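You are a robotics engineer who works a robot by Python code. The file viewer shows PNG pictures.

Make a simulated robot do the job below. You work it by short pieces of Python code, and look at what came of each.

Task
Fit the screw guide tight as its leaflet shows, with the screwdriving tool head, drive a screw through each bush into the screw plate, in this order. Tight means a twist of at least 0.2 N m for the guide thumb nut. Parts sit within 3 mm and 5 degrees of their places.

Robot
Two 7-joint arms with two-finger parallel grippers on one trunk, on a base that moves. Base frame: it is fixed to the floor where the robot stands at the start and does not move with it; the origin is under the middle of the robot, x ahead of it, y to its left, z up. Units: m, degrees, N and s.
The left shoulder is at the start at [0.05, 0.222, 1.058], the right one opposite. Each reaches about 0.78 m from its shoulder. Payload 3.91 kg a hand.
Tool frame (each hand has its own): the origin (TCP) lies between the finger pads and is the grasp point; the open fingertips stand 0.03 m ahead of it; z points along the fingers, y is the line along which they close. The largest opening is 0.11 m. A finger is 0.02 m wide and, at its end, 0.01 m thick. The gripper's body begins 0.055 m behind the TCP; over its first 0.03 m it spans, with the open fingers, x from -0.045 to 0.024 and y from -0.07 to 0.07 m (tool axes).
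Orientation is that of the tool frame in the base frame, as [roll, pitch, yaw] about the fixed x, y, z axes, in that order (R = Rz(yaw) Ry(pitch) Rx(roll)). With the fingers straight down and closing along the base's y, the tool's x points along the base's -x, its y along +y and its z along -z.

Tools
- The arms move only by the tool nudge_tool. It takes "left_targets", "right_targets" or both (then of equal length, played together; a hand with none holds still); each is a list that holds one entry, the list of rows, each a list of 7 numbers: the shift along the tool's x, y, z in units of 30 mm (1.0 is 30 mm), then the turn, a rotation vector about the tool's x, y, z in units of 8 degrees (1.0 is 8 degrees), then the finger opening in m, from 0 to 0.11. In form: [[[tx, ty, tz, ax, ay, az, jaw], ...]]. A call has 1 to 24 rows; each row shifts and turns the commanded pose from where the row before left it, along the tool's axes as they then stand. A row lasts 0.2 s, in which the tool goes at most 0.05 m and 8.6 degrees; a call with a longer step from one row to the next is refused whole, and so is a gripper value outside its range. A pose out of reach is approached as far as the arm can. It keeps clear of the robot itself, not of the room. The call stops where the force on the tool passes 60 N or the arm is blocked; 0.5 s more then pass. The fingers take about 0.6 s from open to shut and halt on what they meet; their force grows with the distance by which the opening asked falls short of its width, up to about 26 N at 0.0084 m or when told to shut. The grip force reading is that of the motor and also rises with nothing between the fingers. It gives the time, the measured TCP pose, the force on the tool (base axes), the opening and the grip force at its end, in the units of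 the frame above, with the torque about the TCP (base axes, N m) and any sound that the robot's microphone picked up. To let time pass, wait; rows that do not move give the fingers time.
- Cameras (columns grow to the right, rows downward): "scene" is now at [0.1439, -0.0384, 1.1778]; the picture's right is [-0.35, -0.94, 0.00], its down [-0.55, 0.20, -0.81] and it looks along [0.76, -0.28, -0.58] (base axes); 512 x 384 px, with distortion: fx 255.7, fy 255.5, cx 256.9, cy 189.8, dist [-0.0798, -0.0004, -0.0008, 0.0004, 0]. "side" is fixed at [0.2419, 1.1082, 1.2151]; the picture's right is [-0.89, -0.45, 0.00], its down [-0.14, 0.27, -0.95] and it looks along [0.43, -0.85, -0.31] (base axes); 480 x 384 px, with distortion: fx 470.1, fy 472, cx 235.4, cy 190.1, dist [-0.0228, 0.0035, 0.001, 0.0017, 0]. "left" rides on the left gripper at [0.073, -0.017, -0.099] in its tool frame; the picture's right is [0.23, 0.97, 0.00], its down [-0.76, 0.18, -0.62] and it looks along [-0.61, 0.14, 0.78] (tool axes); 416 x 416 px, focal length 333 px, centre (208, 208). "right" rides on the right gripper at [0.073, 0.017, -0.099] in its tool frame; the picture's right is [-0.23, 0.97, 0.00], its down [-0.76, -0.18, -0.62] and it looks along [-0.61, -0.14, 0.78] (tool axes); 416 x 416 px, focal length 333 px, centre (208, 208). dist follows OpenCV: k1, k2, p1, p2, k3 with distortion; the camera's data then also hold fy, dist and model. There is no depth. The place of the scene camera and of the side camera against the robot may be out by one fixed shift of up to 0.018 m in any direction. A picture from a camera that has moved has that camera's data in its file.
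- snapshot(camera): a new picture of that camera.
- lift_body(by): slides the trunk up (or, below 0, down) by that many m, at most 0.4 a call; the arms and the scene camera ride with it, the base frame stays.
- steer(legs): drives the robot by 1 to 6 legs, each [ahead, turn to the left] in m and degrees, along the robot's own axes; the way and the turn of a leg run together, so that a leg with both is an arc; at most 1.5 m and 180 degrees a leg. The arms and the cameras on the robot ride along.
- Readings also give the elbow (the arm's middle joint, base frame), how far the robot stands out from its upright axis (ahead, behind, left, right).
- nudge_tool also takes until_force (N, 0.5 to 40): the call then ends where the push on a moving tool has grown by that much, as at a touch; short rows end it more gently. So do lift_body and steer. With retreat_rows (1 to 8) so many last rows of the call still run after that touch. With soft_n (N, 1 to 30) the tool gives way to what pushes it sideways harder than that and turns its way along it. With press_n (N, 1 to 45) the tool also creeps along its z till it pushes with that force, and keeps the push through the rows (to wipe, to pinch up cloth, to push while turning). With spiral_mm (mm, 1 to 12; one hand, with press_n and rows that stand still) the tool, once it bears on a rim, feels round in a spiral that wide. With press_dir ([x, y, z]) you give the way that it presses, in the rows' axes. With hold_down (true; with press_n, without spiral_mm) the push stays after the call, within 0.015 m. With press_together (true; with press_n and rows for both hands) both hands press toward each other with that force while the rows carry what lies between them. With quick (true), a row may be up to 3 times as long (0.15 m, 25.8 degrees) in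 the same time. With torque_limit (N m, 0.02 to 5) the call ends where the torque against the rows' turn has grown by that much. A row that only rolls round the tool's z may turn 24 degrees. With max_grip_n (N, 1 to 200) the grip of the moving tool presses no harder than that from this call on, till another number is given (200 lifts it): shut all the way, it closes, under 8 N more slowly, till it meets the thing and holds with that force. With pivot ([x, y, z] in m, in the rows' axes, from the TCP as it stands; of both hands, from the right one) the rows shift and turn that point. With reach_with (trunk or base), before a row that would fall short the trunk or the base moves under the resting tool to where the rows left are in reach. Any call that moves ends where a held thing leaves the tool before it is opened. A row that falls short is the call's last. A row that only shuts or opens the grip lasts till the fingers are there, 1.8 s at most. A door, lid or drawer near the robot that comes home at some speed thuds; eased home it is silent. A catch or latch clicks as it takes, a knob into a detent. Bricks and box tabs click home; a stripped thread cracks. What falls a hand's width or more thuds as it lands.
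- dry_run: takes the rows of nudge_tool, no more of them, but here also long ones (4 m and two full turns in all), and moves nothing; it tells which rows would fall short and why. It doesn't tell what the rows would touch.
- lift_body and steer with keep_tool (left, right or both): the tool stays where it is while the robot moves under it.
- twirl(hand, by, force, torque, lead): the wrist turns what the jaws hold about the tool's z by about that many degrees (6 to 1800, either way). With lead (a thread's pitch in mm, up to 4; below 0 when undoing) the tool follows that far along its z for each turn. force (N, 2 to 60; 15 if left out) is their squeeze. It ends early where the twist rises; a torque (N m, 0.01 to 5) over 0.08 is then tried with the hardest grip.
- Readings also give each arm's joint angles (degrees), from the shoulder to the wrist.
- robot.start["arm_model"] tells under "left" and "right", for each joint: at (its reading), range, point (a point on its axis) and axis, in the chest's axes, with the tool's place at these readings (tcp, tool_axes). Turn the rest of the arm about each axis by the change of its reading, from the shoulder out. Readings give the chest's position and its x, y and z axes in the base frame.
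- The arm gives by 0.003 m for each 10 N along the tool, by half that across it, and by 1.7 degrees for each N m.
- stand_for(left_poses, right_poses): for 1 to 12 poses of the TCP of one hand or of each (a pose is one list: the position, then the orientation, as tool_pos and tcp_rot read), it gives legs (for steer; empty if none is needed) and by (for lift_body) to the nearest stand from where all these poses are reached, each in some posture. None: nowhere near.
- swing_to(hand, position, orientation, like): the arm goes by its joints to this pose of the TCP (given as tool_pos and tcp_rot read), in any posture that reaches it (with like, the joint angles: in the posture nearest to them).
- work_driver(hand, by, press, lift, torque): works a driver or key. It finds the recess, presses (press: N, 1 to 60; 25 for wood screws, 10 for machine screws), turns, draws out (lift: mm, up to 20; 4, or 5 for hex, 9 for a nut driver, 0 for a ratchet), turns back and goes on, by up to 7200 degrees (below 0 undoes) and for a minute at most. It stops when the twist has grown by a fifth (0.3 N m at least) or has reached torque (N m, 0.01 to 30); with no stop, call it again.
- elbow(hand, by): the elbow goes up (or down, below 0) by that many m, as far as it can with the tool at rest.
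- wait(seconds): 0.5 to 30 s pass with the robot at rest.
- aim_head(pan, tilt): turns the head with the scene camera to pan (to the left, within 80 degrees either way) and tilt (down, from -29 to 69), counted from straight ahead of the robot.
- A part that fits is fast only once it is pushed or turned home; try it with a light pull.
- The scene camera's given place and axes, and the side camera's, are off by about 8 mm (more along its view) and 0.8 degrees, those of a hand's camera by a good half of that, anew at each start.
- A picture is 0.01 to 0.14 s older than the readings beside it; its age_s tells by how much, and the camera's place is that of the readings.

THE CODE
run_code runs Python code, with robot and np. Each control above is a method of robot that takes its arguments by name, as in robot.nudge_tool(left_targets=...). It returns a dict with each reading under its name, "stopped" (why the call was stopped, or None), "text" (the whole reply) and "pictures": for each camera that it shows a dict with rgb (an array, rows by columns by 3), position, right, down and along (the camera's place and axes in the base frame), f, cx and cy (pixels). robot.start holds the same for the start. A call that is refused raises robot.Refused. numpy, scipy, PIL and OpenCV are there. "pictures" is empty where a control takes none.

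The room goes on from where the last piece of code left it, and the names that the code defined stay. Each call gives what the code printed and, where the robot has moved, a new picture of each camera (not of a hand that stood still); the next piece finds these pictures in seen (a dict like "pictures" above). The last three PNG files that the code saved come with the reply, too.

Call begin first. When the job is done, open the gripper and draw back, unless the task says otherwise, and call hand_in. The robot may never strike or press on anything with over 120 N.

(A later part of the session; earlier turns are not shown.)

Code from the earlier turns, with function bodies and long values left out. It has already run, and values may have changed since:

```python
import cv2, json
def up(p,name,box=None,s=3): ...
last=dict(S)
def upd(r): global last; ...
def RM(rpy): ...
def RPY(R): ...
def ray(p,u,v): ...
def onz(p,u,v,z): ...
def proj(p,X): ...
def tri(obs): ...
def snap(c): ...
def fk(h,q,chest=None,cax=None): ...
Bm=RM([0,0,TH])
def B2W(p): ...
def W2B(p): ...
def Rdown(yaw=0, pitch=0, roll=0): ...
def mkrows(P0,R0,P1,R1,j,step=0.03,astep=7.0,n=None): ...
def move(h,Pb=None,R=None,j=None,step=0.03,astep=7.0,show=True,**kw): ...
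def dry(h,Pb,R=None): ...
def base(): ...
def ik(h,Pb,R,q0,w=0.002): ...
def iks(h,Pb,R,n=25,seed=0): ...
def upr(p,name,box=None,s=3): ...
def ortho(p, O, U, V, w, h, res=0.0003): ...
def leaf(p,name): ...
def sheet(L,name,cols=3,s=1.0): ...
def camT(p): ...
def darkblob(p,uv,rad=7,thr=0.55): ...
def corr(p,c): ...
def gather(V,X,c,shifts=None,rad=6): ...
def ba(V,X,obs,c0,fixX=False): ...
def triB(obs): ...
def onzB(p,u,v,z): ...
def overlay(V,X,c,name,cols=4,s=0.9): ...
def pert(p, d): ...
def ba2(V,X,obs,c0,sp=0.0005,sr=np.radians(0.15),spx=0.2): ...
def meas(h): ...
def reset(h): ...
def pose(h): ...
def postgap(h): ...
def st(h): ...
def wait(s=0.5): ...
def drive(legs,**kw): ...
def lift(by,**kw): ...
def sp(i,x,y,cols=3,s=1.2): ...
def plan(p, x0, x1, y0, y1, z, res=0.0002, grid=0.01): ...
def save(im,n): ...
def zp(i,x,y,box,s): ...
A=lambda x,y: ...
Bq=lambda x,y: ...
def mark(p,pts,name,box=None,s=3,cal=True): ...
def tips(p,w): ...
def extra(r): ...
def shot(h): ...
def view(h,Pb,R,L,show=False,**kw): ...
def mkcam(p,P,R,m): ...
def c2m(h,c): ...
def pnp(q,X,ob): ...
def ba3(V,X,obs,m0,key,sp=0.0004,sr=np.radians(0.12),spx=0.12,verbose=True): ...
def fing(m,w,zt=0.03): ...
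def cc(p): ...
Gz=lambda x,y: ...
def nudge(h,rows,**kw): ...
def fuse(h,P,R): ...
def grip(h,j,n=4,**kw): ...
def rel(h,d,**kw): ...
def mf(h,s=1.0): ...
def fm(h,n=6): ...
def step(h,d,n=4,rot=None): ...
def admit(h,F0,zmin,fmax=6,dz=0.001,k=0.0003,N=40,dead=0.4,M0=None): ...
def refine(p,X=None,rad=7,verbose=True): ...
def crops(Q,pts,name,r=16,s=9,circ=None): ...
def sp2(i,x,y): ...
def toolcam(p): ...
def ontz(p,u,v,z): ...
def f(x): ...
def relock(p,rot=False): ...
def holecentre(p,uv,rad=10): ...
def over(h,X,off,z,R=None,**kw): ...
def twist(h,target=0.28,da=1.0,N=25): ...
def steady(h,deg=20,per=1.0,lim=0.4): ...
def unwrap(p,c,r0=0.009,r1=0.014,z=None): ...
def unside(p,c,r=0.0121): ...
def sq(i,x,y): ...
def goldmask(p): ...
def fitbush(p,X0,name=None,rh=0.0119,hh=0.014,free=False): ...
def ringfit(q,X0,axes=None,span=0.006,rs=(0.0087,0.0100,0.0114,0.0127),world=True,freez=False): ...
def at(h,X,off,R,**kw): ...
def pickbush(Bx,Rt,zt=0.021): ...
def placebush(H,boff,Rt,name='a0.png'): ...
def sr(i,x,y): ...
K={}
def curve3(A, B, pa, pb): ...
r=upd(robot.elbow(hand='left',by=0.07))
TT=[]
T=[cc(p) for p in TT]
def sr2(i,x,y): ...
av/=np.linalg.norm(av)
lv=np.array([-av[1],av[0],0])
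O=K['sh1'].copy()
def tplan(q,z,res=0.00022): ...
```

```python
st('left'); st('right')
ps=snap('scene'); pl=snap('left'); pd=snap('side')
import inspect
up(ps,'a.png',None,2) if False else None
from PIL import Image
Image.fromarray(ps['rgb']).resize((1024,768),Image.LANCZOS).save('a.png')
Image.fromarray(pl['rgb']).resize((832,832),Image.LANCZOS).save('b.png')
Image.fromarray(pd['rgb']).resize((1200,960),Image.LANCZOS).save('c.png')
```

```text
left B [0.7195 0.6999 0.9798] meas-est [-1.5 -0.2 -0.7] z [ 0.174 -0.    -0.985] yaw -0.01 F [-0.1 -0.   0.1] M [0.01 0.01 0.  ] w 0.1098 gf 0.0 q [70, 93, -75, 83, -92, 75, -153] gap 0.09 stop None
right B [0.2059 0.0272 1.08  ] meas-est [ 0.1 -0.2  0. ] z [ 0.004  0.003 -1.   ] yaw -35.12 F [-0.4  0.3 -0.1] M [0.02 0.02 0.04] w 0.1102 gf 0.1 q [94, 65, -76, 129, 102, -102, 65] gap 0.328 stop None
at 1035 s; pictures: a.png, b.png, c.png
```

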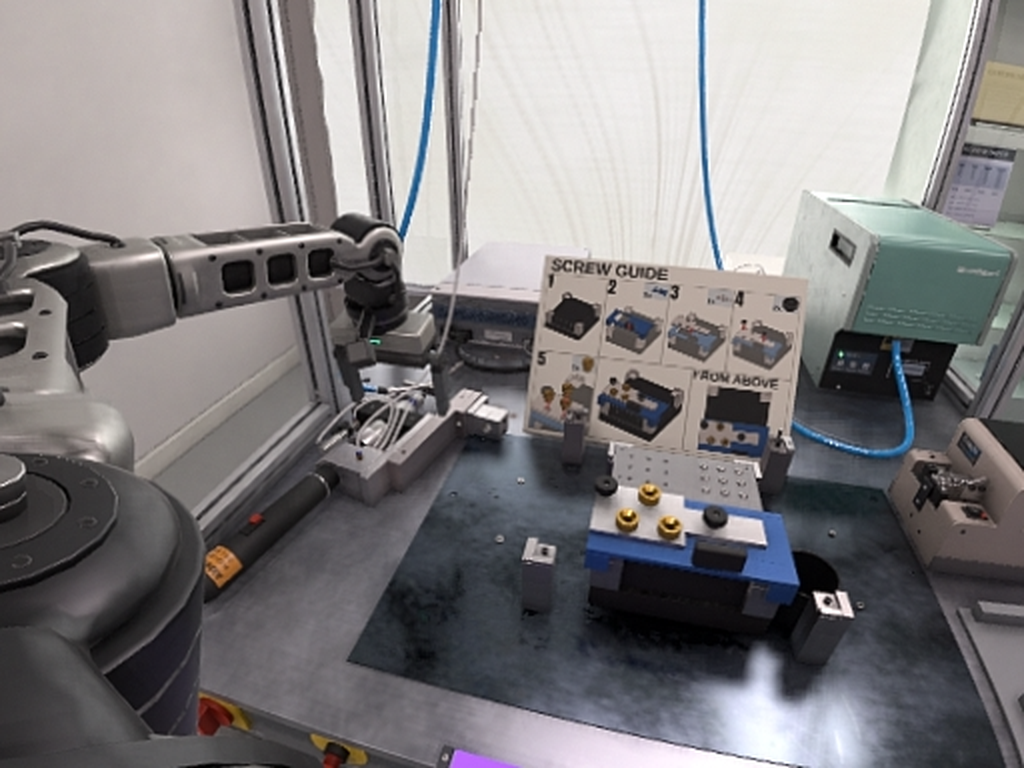

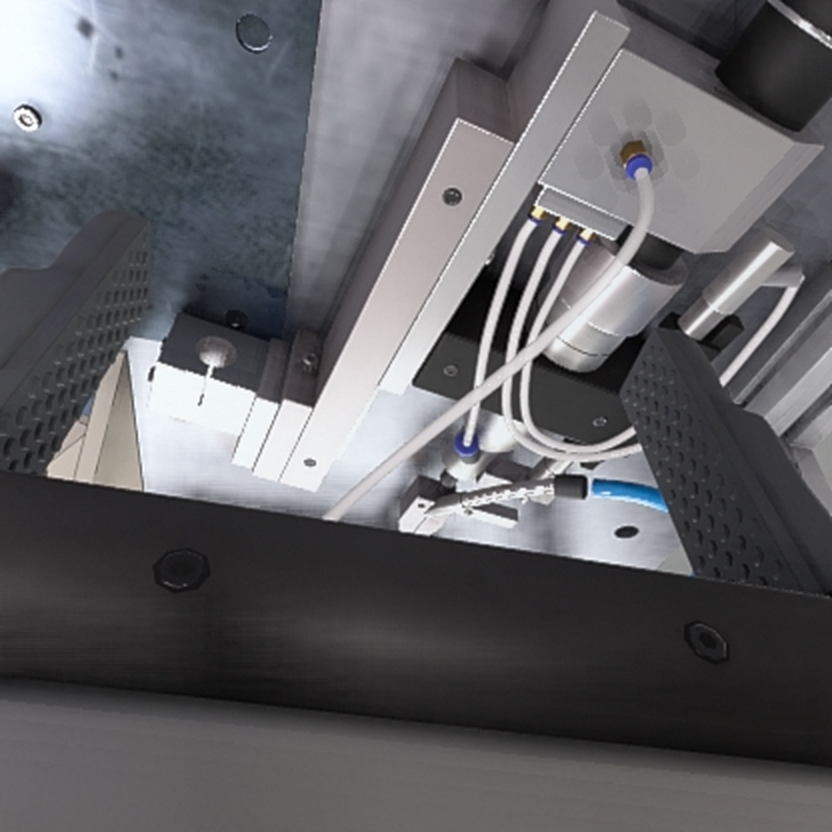

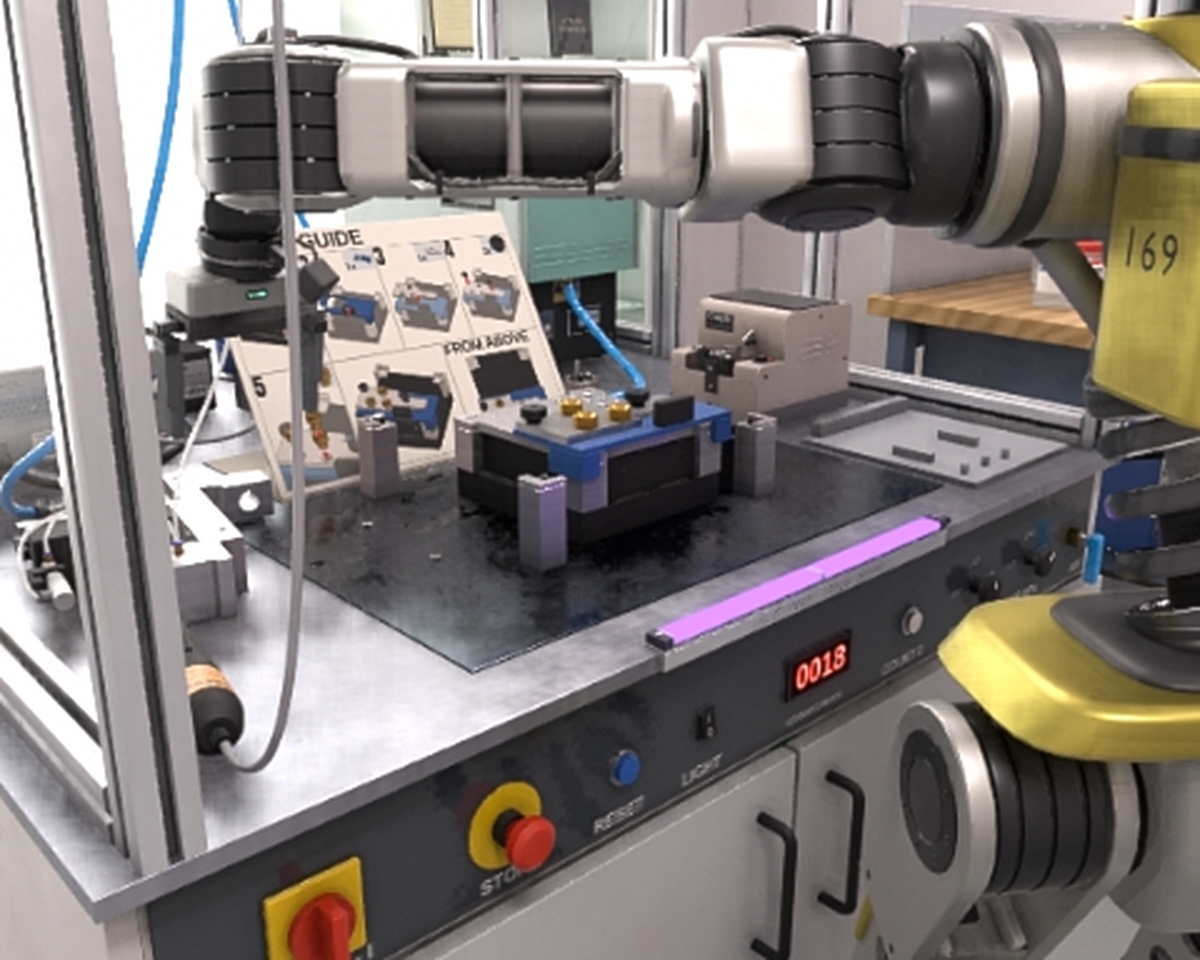

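```python
np.set_printoptions(precision=4,suppress=True,linewidth=160)
print(last.keys() if isinstance(last,dict) else type(last))
am=robot.start['arm_model']['left']
print(am)
print(O,av,lv,K)
```

```text
dict_keys(['stopped', 'text', 't', 'left_tool_pos', 'left_tcp_rot', 'left_force', 'left_moment', 'left_grip_width', 'left_gripper_force', 'left_joint angles', 'left_elbow', 'right_tool_pos', 'right_tcp_rot', 'right_force', 'right_moment', 'right_grip_width', 'right_gripper_force', 'right_joint angles', 'right_elbow', 'trunk travel left (down, up)', 'robot x, y, heading', 'stands out', 'chest position', 'chest axes', 'head pan, tilt', 'pictures', 'arm_model', "left joints allow a turn about the tool's z of", 'taken', "right joints allow a turn about the tool's z of", 'stops so far', 'stopped in leg 3', 'stopped in leg 1', 'left hand out of reach, approached as far as the arm can', 'left_mean force', 'right_mean force', 'stopped in row 10 (right hand)', 'stopped in row 9 (right hand)', 'stopped in row 8 (right hand)', 'stopped in row 4 (right hand)', 'fingers rolled', 'strokes'])
{'at': [108.64, 12.45, -73.73, 84.18, -72.71, 111.19, -102.4], 'range': [[-66.0, 170.0], [-23.0, 147.0], [-147.0, 147.0], [2.0, 144.0], [-164.0, 164.0], [-115.0, 115.0], [-172.0, 172.0]], 'point': [[0.05, 0.1578, 0.0], [0.05, 0.2222, 0.0], [0.1326, 0.2415, 0.0279], [0.3275, 0.2677, 0.0995], [0.3641, 0.1899, 0.1384], [0.4032, 0.0116, 0.2092], [0.4032, 0.0116, 0.1542]], 'axis': [[0.0, -1.0, 0.0], [-0.3197, 0.0, 0.9475], [-0.9252, -0.2156, -0.3122], [0.3641, -0.2736, -0.8902], [-0.1998, 0.9107, -0.3616], [0.9768, 0.2143, -0.0001], [0.0, 0.0003, 1.0]], 'slides': [False, False, False, False, False, False, False], 'tcp': [0.4032, 0.0115, 0.0192], 'tool_axes': [[-1.0, 0.0005, 0.0], [0.0005, 1.0, -0.0003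], [0.0, -0.0003, -1.0]]}
[0.7477 0.7173 0.852 ] [ 0.9834 -0.1812  0.    ] [0.1812 0.9834 0.    ] {'tip': array([1.08  , 0.7484, 0.8229]), 'nosebase': array([1.0057, 0.7556, 0.8289]), 'spinehole1': array([0.7466, 0.7163, 0.8527]), 'spinehole2': array([0.9153, 0.6877, 0.8518]), 'fitting': array([0.7166, 0.7719, 0.8622]), 'fitting2': array([0.8797, 0.7612, 0.85  ]), 'plateTL': array([0.6821, 0.7504, 0.8509]), 'plateTR': array([0.6814, 0.742 , 0.8505]), 'plateBR': array([0.6817, 0.7408, 0.8013]), 'spineTR': array([0.7199, 0.7103, 0.8511]), 'spineBR': array([0.7219, 0.7123, 0.8018]), 'spineEndL': array([0.9473, 0.6955, 0.8463]), 'clampTopNearR': array([0.8683, 0.6095, 0.845 ]), 'clampTopFarR': array([0.9105, 0.6044, 0.8397]), 'clampHole': array([0.8709, 0.6308, 0.8257]), 'hoseEnd': array([0.8852, 0.8297, 0.8598]), 'blkscrew': array([0.8281, 0.7388, 0.8529]), 'blkscrew2': array([0.841 , 0.8133, 0.8562]), 'cylEnd': array([0.7507, 0.861 , 0.8231]), 'sh1': array([0.7477, 0.7173, 0.8543]), 'sh2': array([0.9116, 0.6871, 0.8558]), 'fit': array([0.717 , 0.7704, 0.8658]), 'bs': array([0.8288, 0.7399, 0.8549]), 'spTR': array([0.7214, 0.7114, 0.8536]), 'plTR': array([0.6824, 0.741 , 0.8538]), 'plEndL': array([0.8514, 0.7225, 0.8526]), 'spEndL': array([0.9364, 0.6932, 0.8553])}
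at 1035 s; pictures: none, as the robot has not moved
```

```python
from scipy.spatial.transform import Rotation as Rot
def Tp(s,l,z): # tool plan coords mm -> B at rest
    return np.array([O[0],O[1],0])+av*s/1000+lv*l/1000+np.array([0,0,z])
TY=np.degrees(np.arctan2(av[1],av[0]));print(TY)
q0=np.array(last['left_joint angles'],float)
print(W2B(fk('left',q0)[2]), last['trunk travel left (down, up)'])
RT0=np.c_[av,lv,[0,0,1]]  # tool axes in B
def RTup(psi):
    # nose down; tool 'down' (-up) direction has azimuth psi
    d=np.array([np.cos(np.radians(psi)),np.sin(np.radians(psi)),0]);a=np.array([0,0,-1.]);u=-d
    return np.c_[a,np.cross(u,a),u]
tipT=np.array([0.321,0.070-0.0,0.827-0.852])
print('tip from K',RT0.T@(K['tip']-O),RT0.T@(K['nosebase']-O))
for pitch in (0,15,30):
    Rg=Rdown(TY,pitch);Pg=Tp(40,7.5,0.835)
    q,e,pts=ik('left',Pg,Rg,q0);print('pitch',pitch,'grip',q.round(0),round(e,4),'elb',pts[3].round(2),'wr',pts[5].round(2))
    Rrel=RT0.T@(Bm.T@Rg);prel=RT0.T@(Pg-O)
    for psi in (20,0,-20,-45,-70,-90):
        RT=RTup(psi);OT=np.array([0.6253,0.399,0.895])-RT@tipT
        P=OT+RT@prel;R=Bm@RT@Rrel
        q,e,pts=ik('left',P,R,np.array([30,60,-40,100,0,0,0]))
        print('   psi',psi,P.round(3),q.round(0),round(e,4),'elb',pts[3].round(2),'wr',pts[5].round(2))
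```

```text
-10.440144574958408
[[0.208  0.509  1.1876]
 [0.2451 0.5617 1.1876]
 [0.2918 0.6377 1.1897]
 [0.4179 0.8048 1.1924]
 [0.5095 0.7836 1.1846]
 [0.6859 0.7004 1.1666]
 [0.6954 0.7006 1.1124]] [-0.43, 0.053]
tip from K [ 0.3212  0.0908 -0.0291] [ 0.2468  0.0844 -0.0231]
pitch 0 grip [  61.   70.  -83.   49.  -90.   64. -171.] 0.3658 elb [0.49 0.73 1.13] wr [0.75 0.69 1.03]
   psi 20 [0.596 0.455 1.176] [  32.   32.  -28.  139.  -50. -114. -141.] 0.0 elb [0.45 0.6  0.98] wr [0.42 0.39 1.18]
   psi 0 [0.617 0.461 1.176] [ 108.   73. -113.  143.    1. -106.  -82.] 0.14 elb [0.49 0.73 1.21] wr [0.44 0.45 1.17]
   psi -20 [0.639 0.46  1.176] [ 107.   95. -109.  143.   -3.  -63.  -89.] 0.049 elb [0.41 0.81 1.18] wr [0.47 0.53 1.18]
   psi -45 [0.664 0.449 1.176] [ 34. 109. -47. 130. -40. -24. -42.] 0.0 elb [0.38 0.82 1.26] wr [0.53 0.58 1.18]
   psi -70 [0.681 0.428 1.176] [  55.   96.  -60.  109.   16.   22. -105.] 0.0 elb [0.41 0.81 1.2 ] wr [0.62 0.61 1.18]
   psi -90 [0.688 0.407 1.176] [ 30.  75. -19.  89. -22.  51. -76.] 0.0 elb [0.46 0.76 1.13] wr [0.69 0.6  1.18]
pitch 15 grip [  51.   77.  -76.   58.  -90.   49. -171.] 0.1708 elb [0.47 0.75 1.14] wr [0.73 0.71 1.02]
   psi 20 [0.596 0.455 1.176] [ 142.   47. -137.  138.   53. -114.  -52.] 0.0 elb [0.48 0.65 1.35] wr [0.42 0.39 1.23]
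   psi 0 [0.617 0.461 1.176] [ 122.   75. -113.  143.   27. -102.  -85.] 0.0596 elb [0.48 0.74 1.23] wr [0.44 0.46 1.23]
   psi -20 [0.639 0.46  1.176] [  4. 138. -15. 142.  11. -49. -48.] 0.0 elb [0.37 0.72 1.41] wr [0.47 0.52 1.23]
   psi -45 [0.664 0.449 1.176] [ 16. 124. -28. 128. -24. -14. -40.] 0.0 elb [0.37 0.78 1.34] wr [0.53 0.58 1.23]
   psi -70 [0.681 0.428 1.176] [ 39.  96. -36. 108. -34.  27. -53.] 0.0 elb [0.42 0.81 1.21] wr [0.62 0.6  1.23]
   psi -90 [0.688 0.407 1.176] [ 48.  78. -33.  89. -39.  57. -60.] 0.0 elb [0.47 0.76 1.15] wr [0.69 0.59 1.23]
pitch 30 grip [  30.   81.  -59.   65.  -90.   31. -171.] 0.0262 elb [0.45 0.78 1.14] wr [0.69 0.73 1.  ]
   psi 20 [0.596 0.455 1.176] [-16. 146.  25. 133.  76. -85. -53.] 0.0 elb [0.41 0.64 1.42] wr [0.44 0.4  1.27]
   psi 0 [0.617 0.461 1.176] [ -2. 146.   5. 138.  61. -58. -62.] 0.0 elb [0.36 0.68 1.43] wr [0.45 0.46 1.27]
   psi -20 [0.639 0.46  1.176] [  6. 146. -13. 136.  42. -30. -67.] 0.0 elb [0.34 0.7  1.43] wr [0.48 0.52 1.27]
   psi -45 [0.664 0.449 1.176] [ 30. 106. -21. 123. -99.  35.  30.] 0.0 elb [0.39 0.81 1.26] wr [0.55 0.57 1.27]
   psi -70 [0.681 0.428 1.176] [ 48.  87. -31. 105. -67.  51. -22.] 0.0 elb [0.44 0.79 1.18] wr [0.62 0.58 1.27]
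   psi -90 [0.688 0.407 1.176] [ 64.  74. -42.  88. -56.  69. -45.] 0.0 elb [0.48 0.74 1.16] wr [0.69 0.57 1.27]
at 1035 s; pictures: none, as the robot has not moved
```

```python
r=upd(robot.aim_head(pan=40,tilt=-25))
p_up=snap('scene')
Image.fromarray(p_up['rgb']).resize((1280,960),Image.LANCZOS).save('a.png')
print(W2B(np.array(p_up['position'])),W2B(np.array(p_up['along'])))
```

```text
[0.2047 0.3935 1.4293] [0.9024 0.0772 0.4239]
at 1036 s; pictures: scene, side, a.png
```

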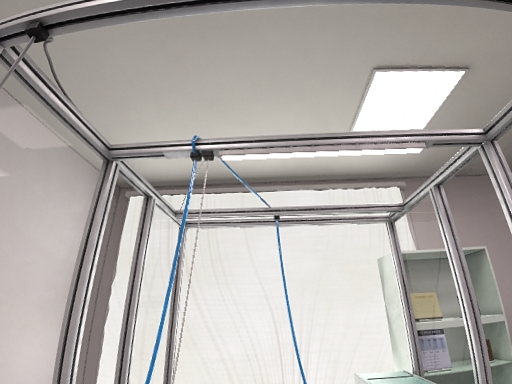

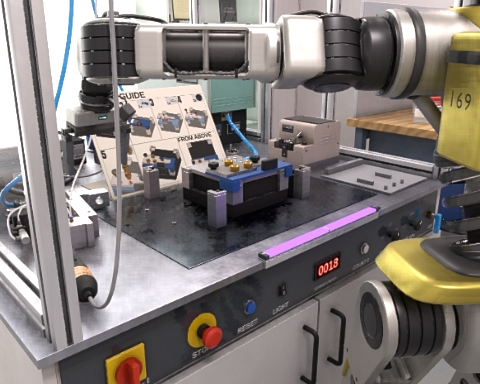

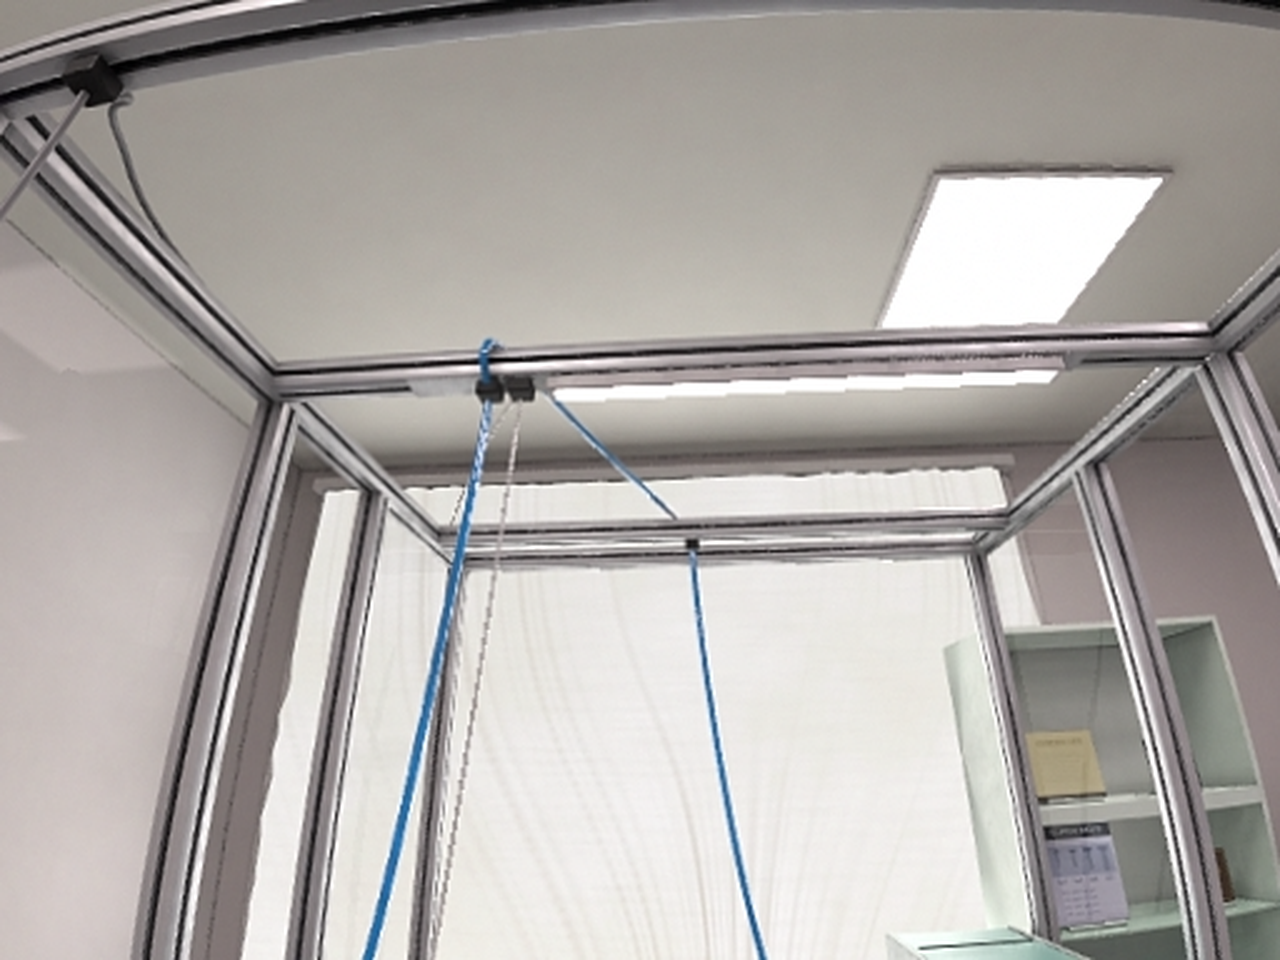

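```python
r=upd(robot.aim_head(pan=50,tilt=30))
Rz=lambda a:Rot.from_euler('z',a,degrees=True).as_matrix()
PG=-20
Rg=Rdown(TY+180,PG);print((Bm.T@Rg).round(3))
P0,R0=pose('left')
Rm=R0@Rz(-85);print((Bm.T@Rm).round(2))
Pg=Tp(40,7.5,0.839)
zB=(Bm.T@Rg)[:,2]
Pa=Pg-zB*0.13
print(Pa)
print(dry('left',W2B(P0),Rm))
r=move('left',W2B(P0),Rm,j=0.06)
assert not r['stopped']
print(dry('left',Pa,Rg))
r=move('left',Pa,Rg)
pl=shot('left');Image.fromarray(pl['rgb']).resize((1040,1040),Image.LANCZOS).save('a.png')
```

```text
[[ 0.924 -0.181  0.336]
 [-0.17  -0.983 -0.062]
 [ 0.342  0.    -0.94 ]]
[[-0.09 -0.98  0.17]
 [-1.    0.09 -0.  ]
 [-0.02 -0.17 -0.98]]
[0.7447 0.7255 0.9612]
every row is in reach
{'stopped': None, 'text': 'every row is in reach', 'every row is in reach': '', 'pictures': {}}
left B [0.7194 0.7    0.9799] meas-est [-0.4  0.6  0.3] z [ 0.174  0.    -0.985] yaw 84.90 F [-0.3  0.4 -0.1] M [0.01 0.   0.05] w 0.0596 gf 0.1 q [66, 93, -72, 83, -92, 75, -69] gap 0.09 stop None
every row is in reach
{'stopped': None, 'text': 'every row is in reach', 'every row is in reach': '', 'pictures': {}}
left B [0.7446 0.7255 0.961 ] meas-est [-0.3  0.  -0.7] z [ 0.337 -0.061 -0.94 ] yaw 169.59 F [ 0.7  0.4 -0.3] M [-0.03  0.01 -0.01] w 0.0596 gf 0.1 q [60, 96, -73, 80, -88, 57, 10] gap 0.084 stop None
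at 1044 s; pictures: scene, left, side, a.png
```

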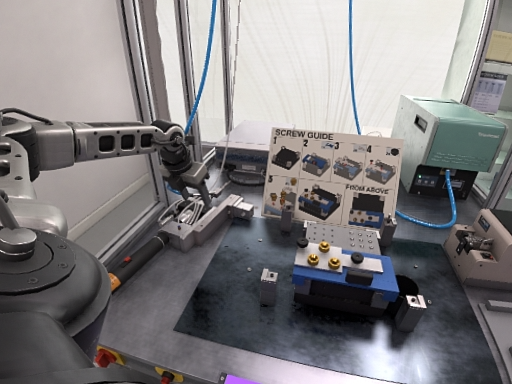

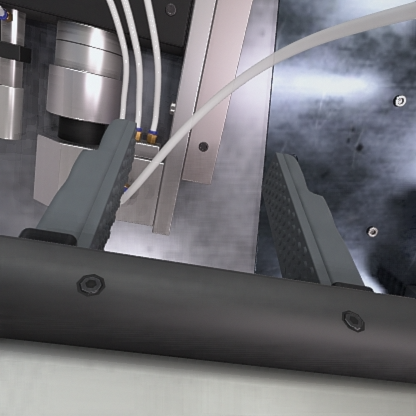

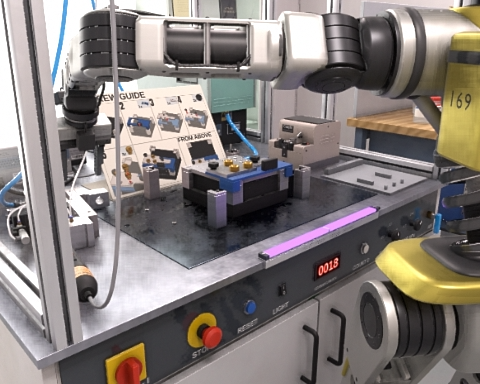

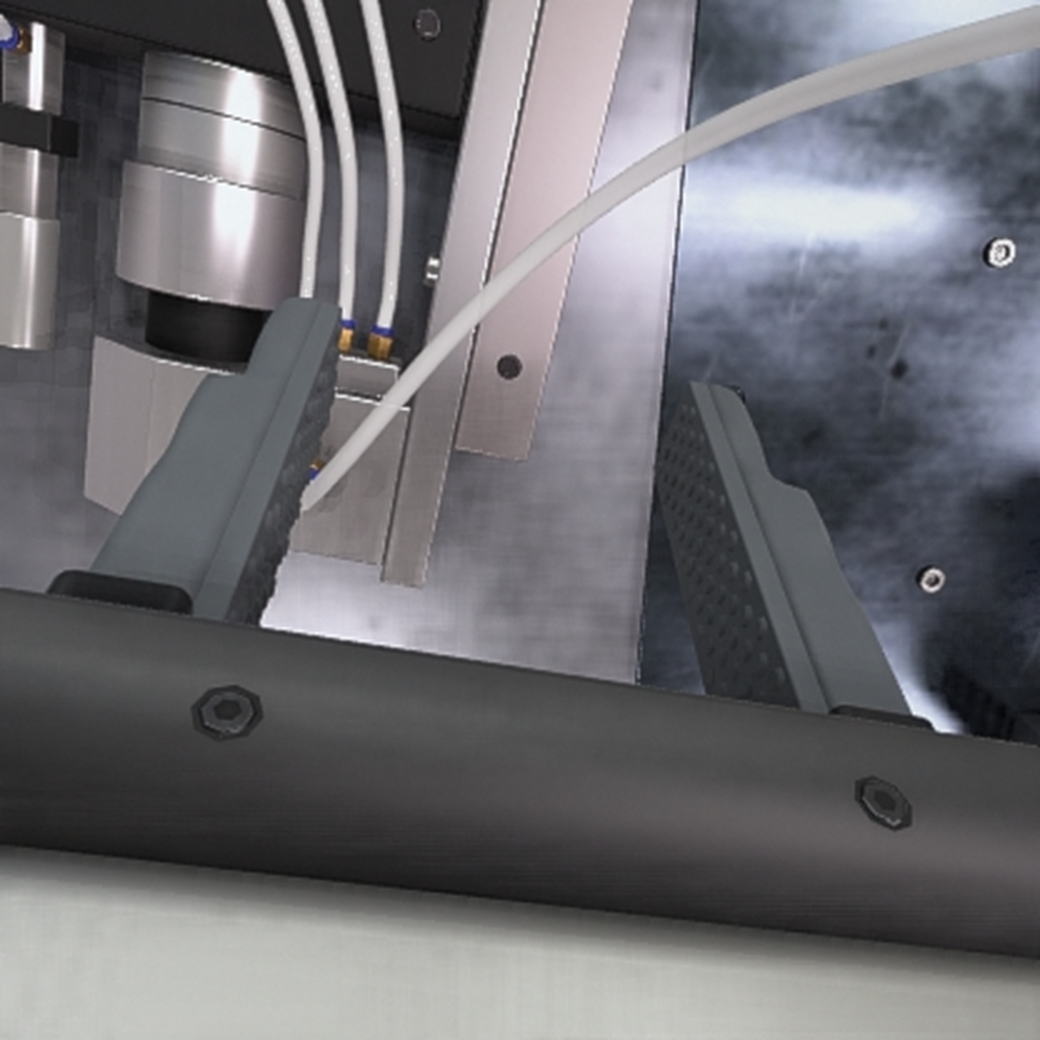

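```python
def TT(Pb): 
    d=np.array(Pb)-O; return np.array([d@av*1000,d@lv*1000,Pb[2]])
```

```text
at 1044 s; pictures: none, as the robot has not moved
```

```python
save(tplan(cc(pl),0.852),'a.png')
q=cc(pl)
for n,(u,v) in dict(sh1=(509,367),spEndR=(527,460),spEndL=(456,449),plEndR=(422,587),plEndL=(382,580),spR=(632,5),plL=(487,5),screw=(430,268),blkcorner=(458,135),tube1=(395,240),tube1b=(380,340)).items():
    print(n,TT(onzB(q,u/2.5-0.3,v/2.5-0.3,0.852)).round(1))
```

```text
sh1 [-1.2 -0.8  0.9]
spEndR [-25.8 -11.6   0.9]
spEndL [-26.7   8.9   0.9]
plEndR [-70.   10.5   0.9]
plEndL [-69.9  22.5   0.9]
spR [ 90.8 -11.2   0.9]
plL [82.3 23.1  0.9]
screw [19.8 25.1  0.9]
blkcorner [52.7 24.2  0.9]
tube1 [24.6 35.2  0.9]
tube1b [-1.3 34.7  0.9]
at 1044 s; pictures: a.png
```

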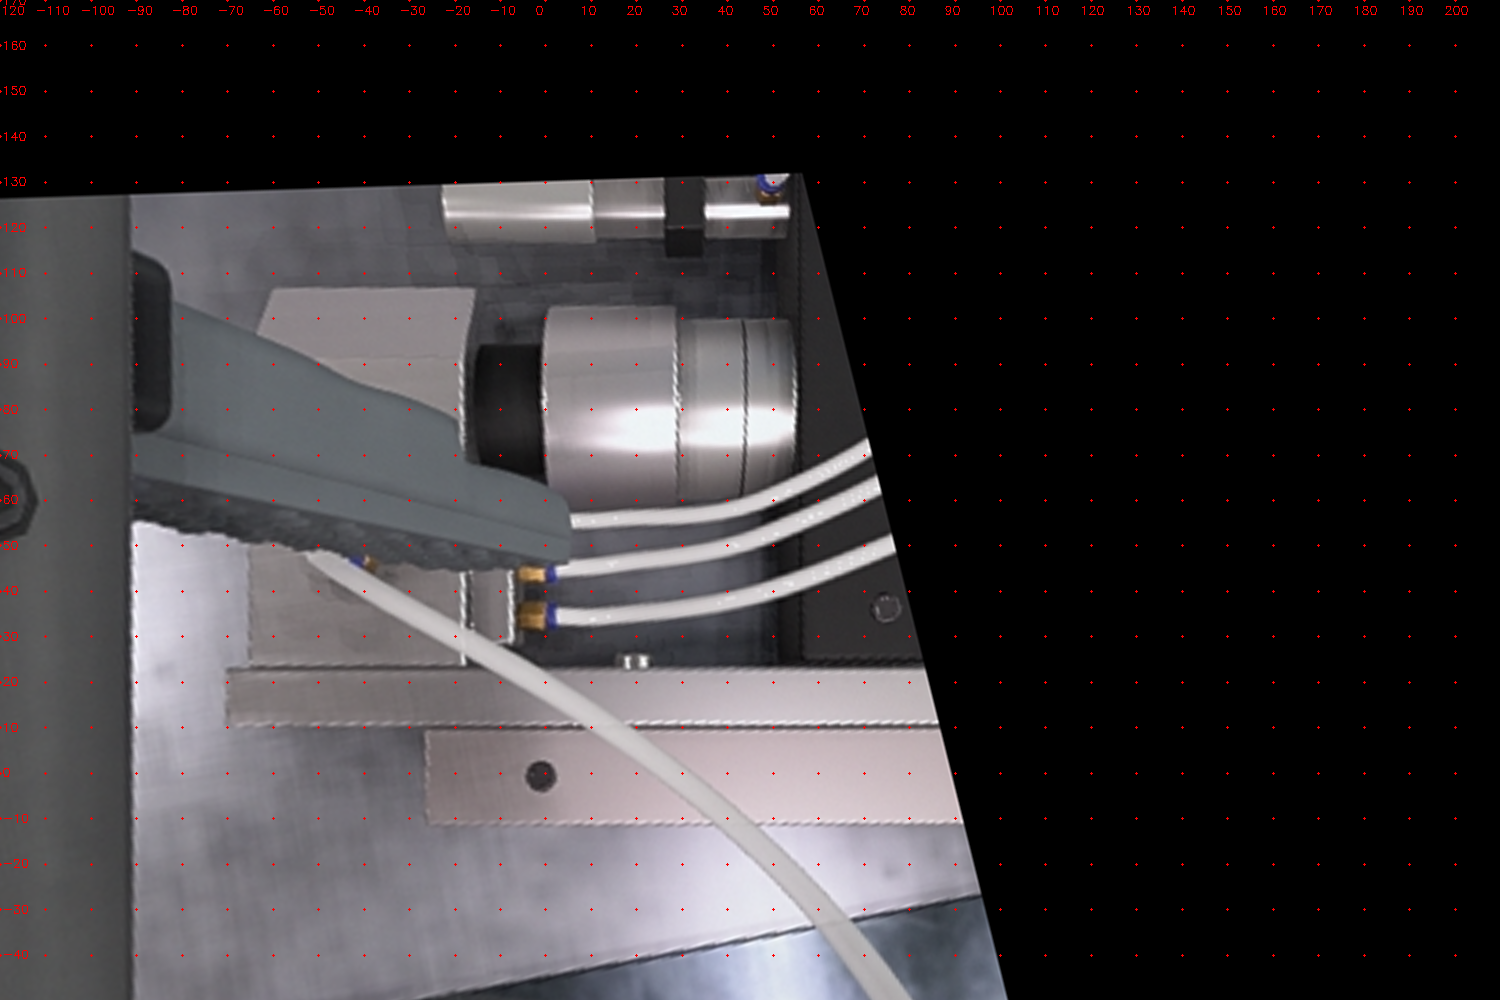

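```python
PG=-15;Rg=Rdown(TY+180,PG);zB=(Bm.T@Rg)[:,2]
Pg=Tp(35,6.0,0.838)
r=move('left',Pg-zB*0.055,Rg,j=0.043,step=0.015)
wait();pl=shot('left');st('left')
q=cc(pl)
pts=[Tp(s,l,0.852) for s in (20,30,40,50) for l in (-11.3,23)]
P,R=pose('left');tips=[W2B(P+R@np.array([x,y,0.03])) for x in (-0.01,0.01) for y in (-0.0215,0.0215)]
mark(pl,pts+tips,'a.png',s=3)
```

```text
left B [0.7693 0.7193 0.891 ] meas-est [ 0.4 -0.5 -0.5] z [ 0.254 -0.047 -0.966] yaw 169.57 F [ 0.2  0.2 -0.3] M [ 0.    0.   -0.01] w 0.0429 gf 0.1 q [56, 84, -75, 64, -85, 56, 4] gap 0.119 stop None
left B [0.7693 0.7193 0.891 ] meas-est [ 0.  -0.2 -0. ] z [ 0.254 -0.047 -0.966] yaw 169.57 F [-0.2  0.5 -0.1] M [-0.    0.01  0.  ] w 0.0429 gf 0.0 q [56, 84, -75, 64, -85, 56, 4] gap 0.119 stop None
at 1047 s; pictures: scene, left, side, a.png
```

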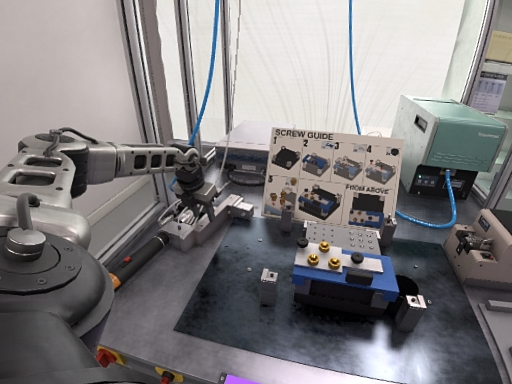

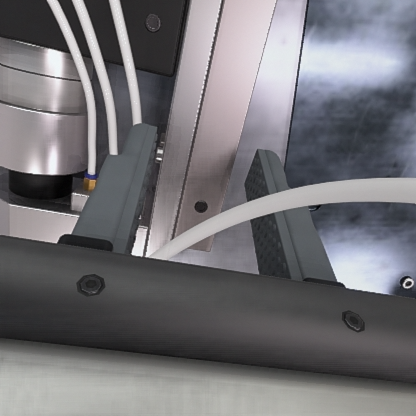

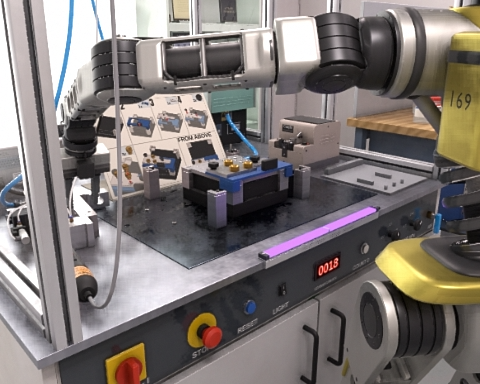

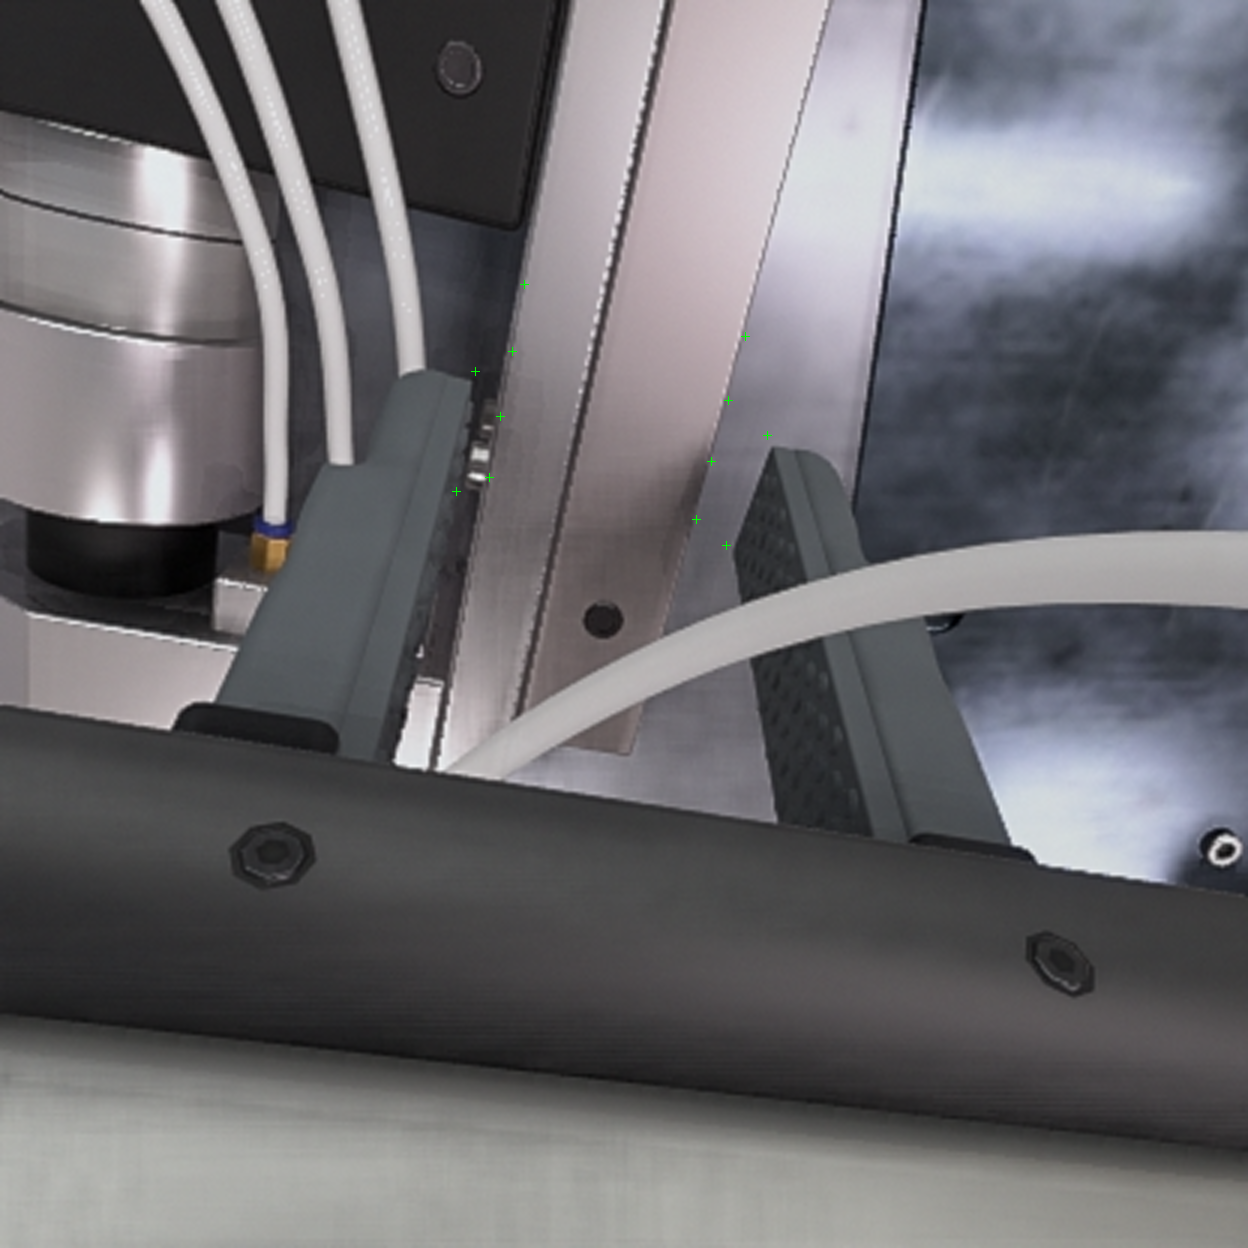

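```python
r=move('left',Pg,Rg,step=0.005,until_force=4)
print(r['stopped'])
pl=shot('left');mark(pl,pts,'a.png',s=2)
print(fm('left',3))
```

```text
> stopped in row 4 (left hand): the force on the tool changed by as much as was asked; the commanded pose now lies on the row's line, as far along as the tool got
left B [0.7717 0.7189 0.8817] meas-est [-1.4 -0.4 -0.4] z [ 0.254 -0.047 -0.966] yaw 169.57 F [-1.  -0.3  1.4] M [0.06 0.02 0.04] w 0.0428 gf 0.0 q [55, 82, -76, 62, -85, 55, 3] gap 0.123 stop stopped in row 4 (left hand): the force on the tool changed by as much as was asked; the commanded pose now lies on the row's line, as far along as the tool got
stopped in row 4 (left hand): the force on the tool changed by as much as was asked; the commanded pose now lies on the row's line, as far along as the tool got
(array([-0.46, -0.08,  0.1 ]), array([-0.002,  0.014,  0.05 ]))
at 1049 s; pictures: scene, left, side, a.png
```

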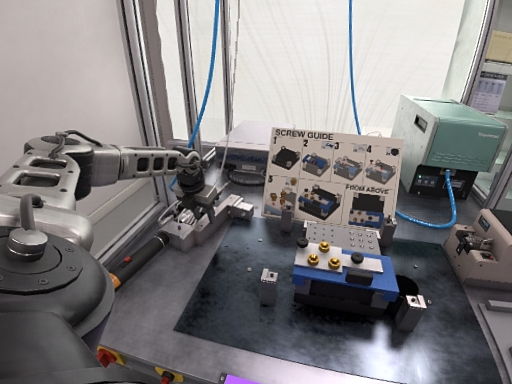

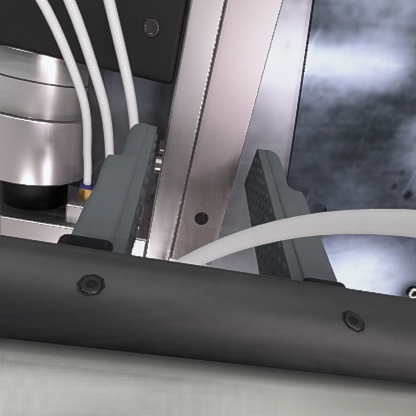

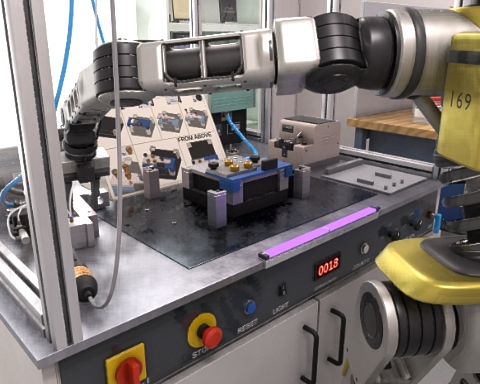

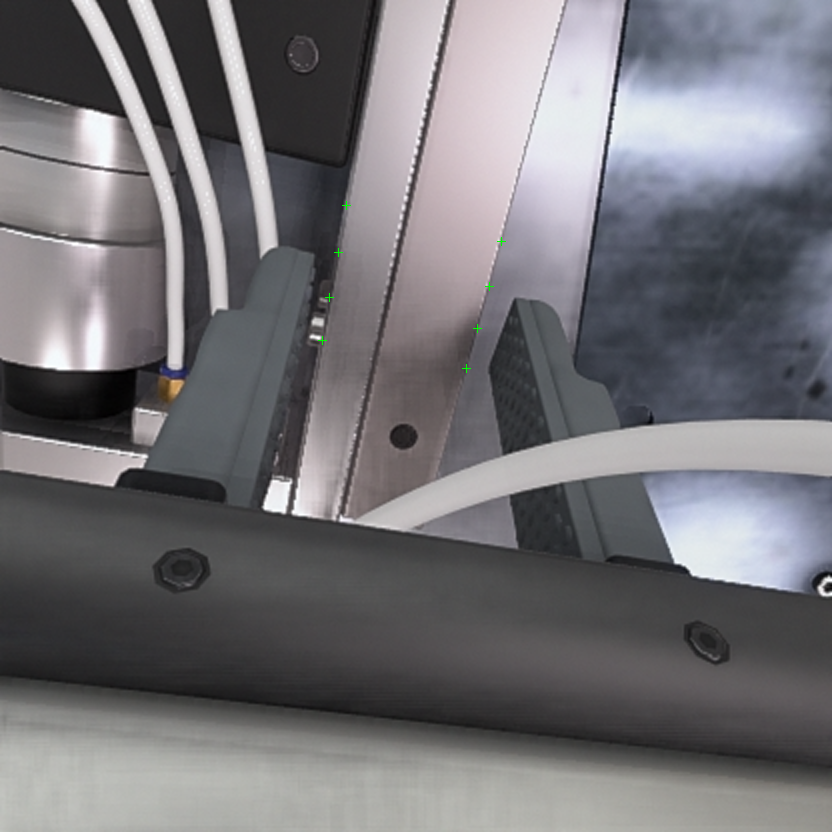

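```python
F0=np.array([0,0.2,0]);
for i in range(5):
    F,M,r=step('left',zB*0.0007)
    print(W2B(pose('left')[0]),F.round(1),M.round(3))
    if F[2]>4: break
F,M=fm('left',5);print(F,M, 'lever',np.cross(F,M)/(F@F))
pl=shot('left');mark(pl,pts,'a.png',s=2)
step('left',-zB*0.006);st('left')
```

```text
[0.7719 0.7189 0.881 ] [-2.1 -0.4  2. ] [0.084 0.032 0.03 ]
[0.7721 0.7188 0.8803] [-3.2  0.3  2. ] [0.101 0.017 0.11 ]
[0.7723 0.7188 0.8796] [-3.8  0.5  3.7] [0.119 0.024 0.1  ]
[0.7724 0.7188 0.879 ] [-4.4  0.2  5.5] [0.142 0.021 0.12 ]
[-4.34  0.22  5.31] [ 0.156 -0.001  0.124] lever [ 0.0007  0.029  -0.0006]
left B [0.7708 0.7191 0.8848] meas-est [-0.3  0.2  0. ] z [ 0.254 -0.048 -0.966] yaw 169.59 F [-0.3  0.3  0.2] M [ 0.03  0.   -0.01] w 0.0426 gf 0.1 q [56, 83, -75, 63, -85, 55, 3] gap 0.122 stop None
at 1057 s; pictures: scene, side, a.png
```

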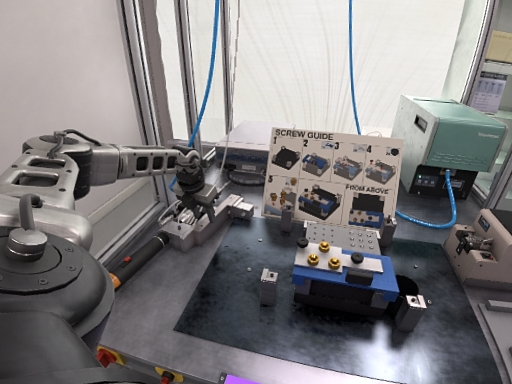

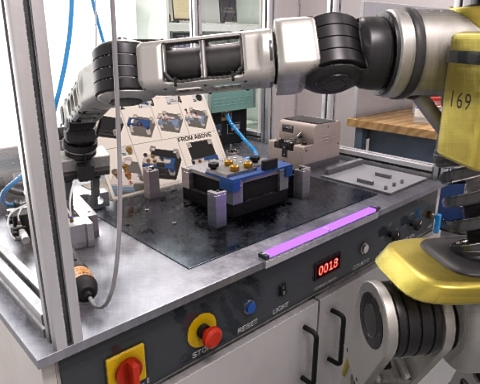

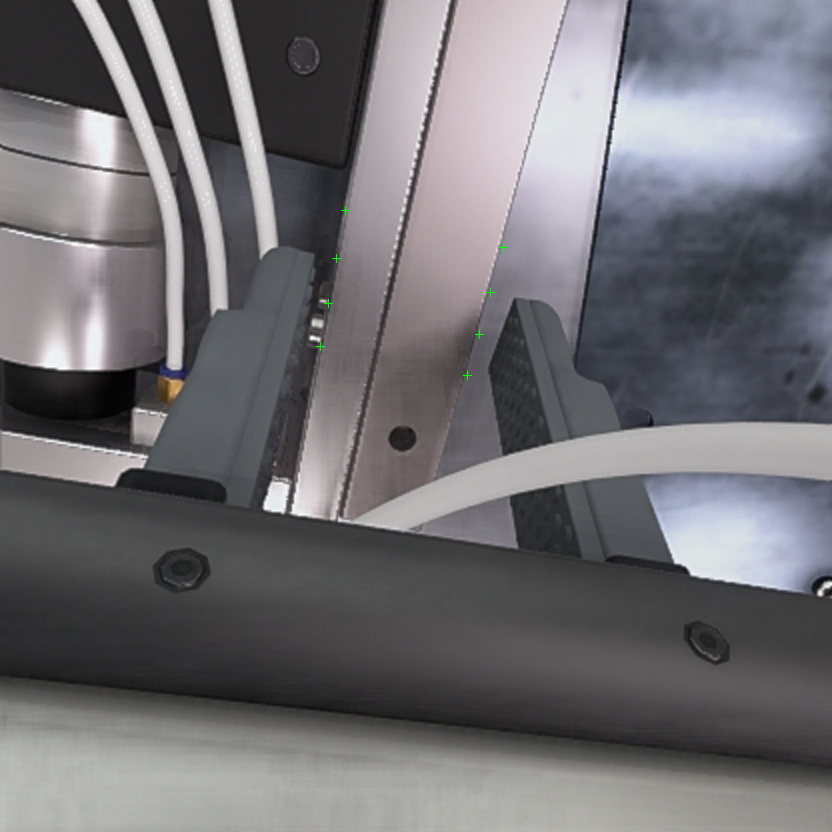

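```python
move('left',Pg-zB*0.10,Rg,j=0.11)
LT=[]
view('left',Tp(130,50,0.985),Rdown(TY+180,-35),LT,show=True)
view('left',Tp(30,50,0.985),Rdown(TY+180,-25),LT,show=True)
view('left',Tp(-70,40,0.985),Rdown(TY+180,-15),LT,show=True)
for i,p in enumerate(LT): save(cv2.resize(p['rgb'],None,fx=2.7,fy=2.7,interpolation=cv2.INTER_CUBIC),'abc'[i]+'.png')
```

```text
left B [0.7578 0.7215 0.9347] meas-est [-0.  -0.1  0.6] z [ 0.255 -0.047 -0.966] yaw 169.57 F [ 0.9 -0.7 -0.5] M [0.01 0.03 0.01] w 0.1096 gf 0.1 q [59, 89, -72, 71, -87, 62, 7] gap 0.103 stop None
left B [0.8844 0.7427 0.985 ] meas-est [-1.1 -1.1 -0.3] z [ 0.564 -0.105 -0.819] yaw 169.52 F [-1.1  0.2 -0.9] M [-0.05 -0.07  0.02] w 0.1097 gf 0.1 q [68, 71, -63, 34, -88, 54, -17] gap 0.177 stop None
left B [0.7859 0.7611 0.985 ] meas-est [-1.8  0.2  0.6] z [ 0.416 -0.076 -0.906] yaw 169.58 F [ 0.1 -0.4 -0.1] M [ 0.01  0.   -0.01] w 0.1096 gf 0.0 q [58, 93, -67, 67, -84, 57, -1] gap 0.093 stop None
left B [0.6859 0.7694 0.9851] meas-est [-1.3  0.4  0.5] z [ 0.255 -0.047 -0.966] yaw 169.58 F [-0.   0.9 -0.8] M [-0.02  0.    0.03] w 0.1096 gf 0.1 q [56, 108, -72, 88, -80, 61, 5] gap 0.069 stop None
at 1065 s; pictures: scene, left, side, a.png, b.png, c.png
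```

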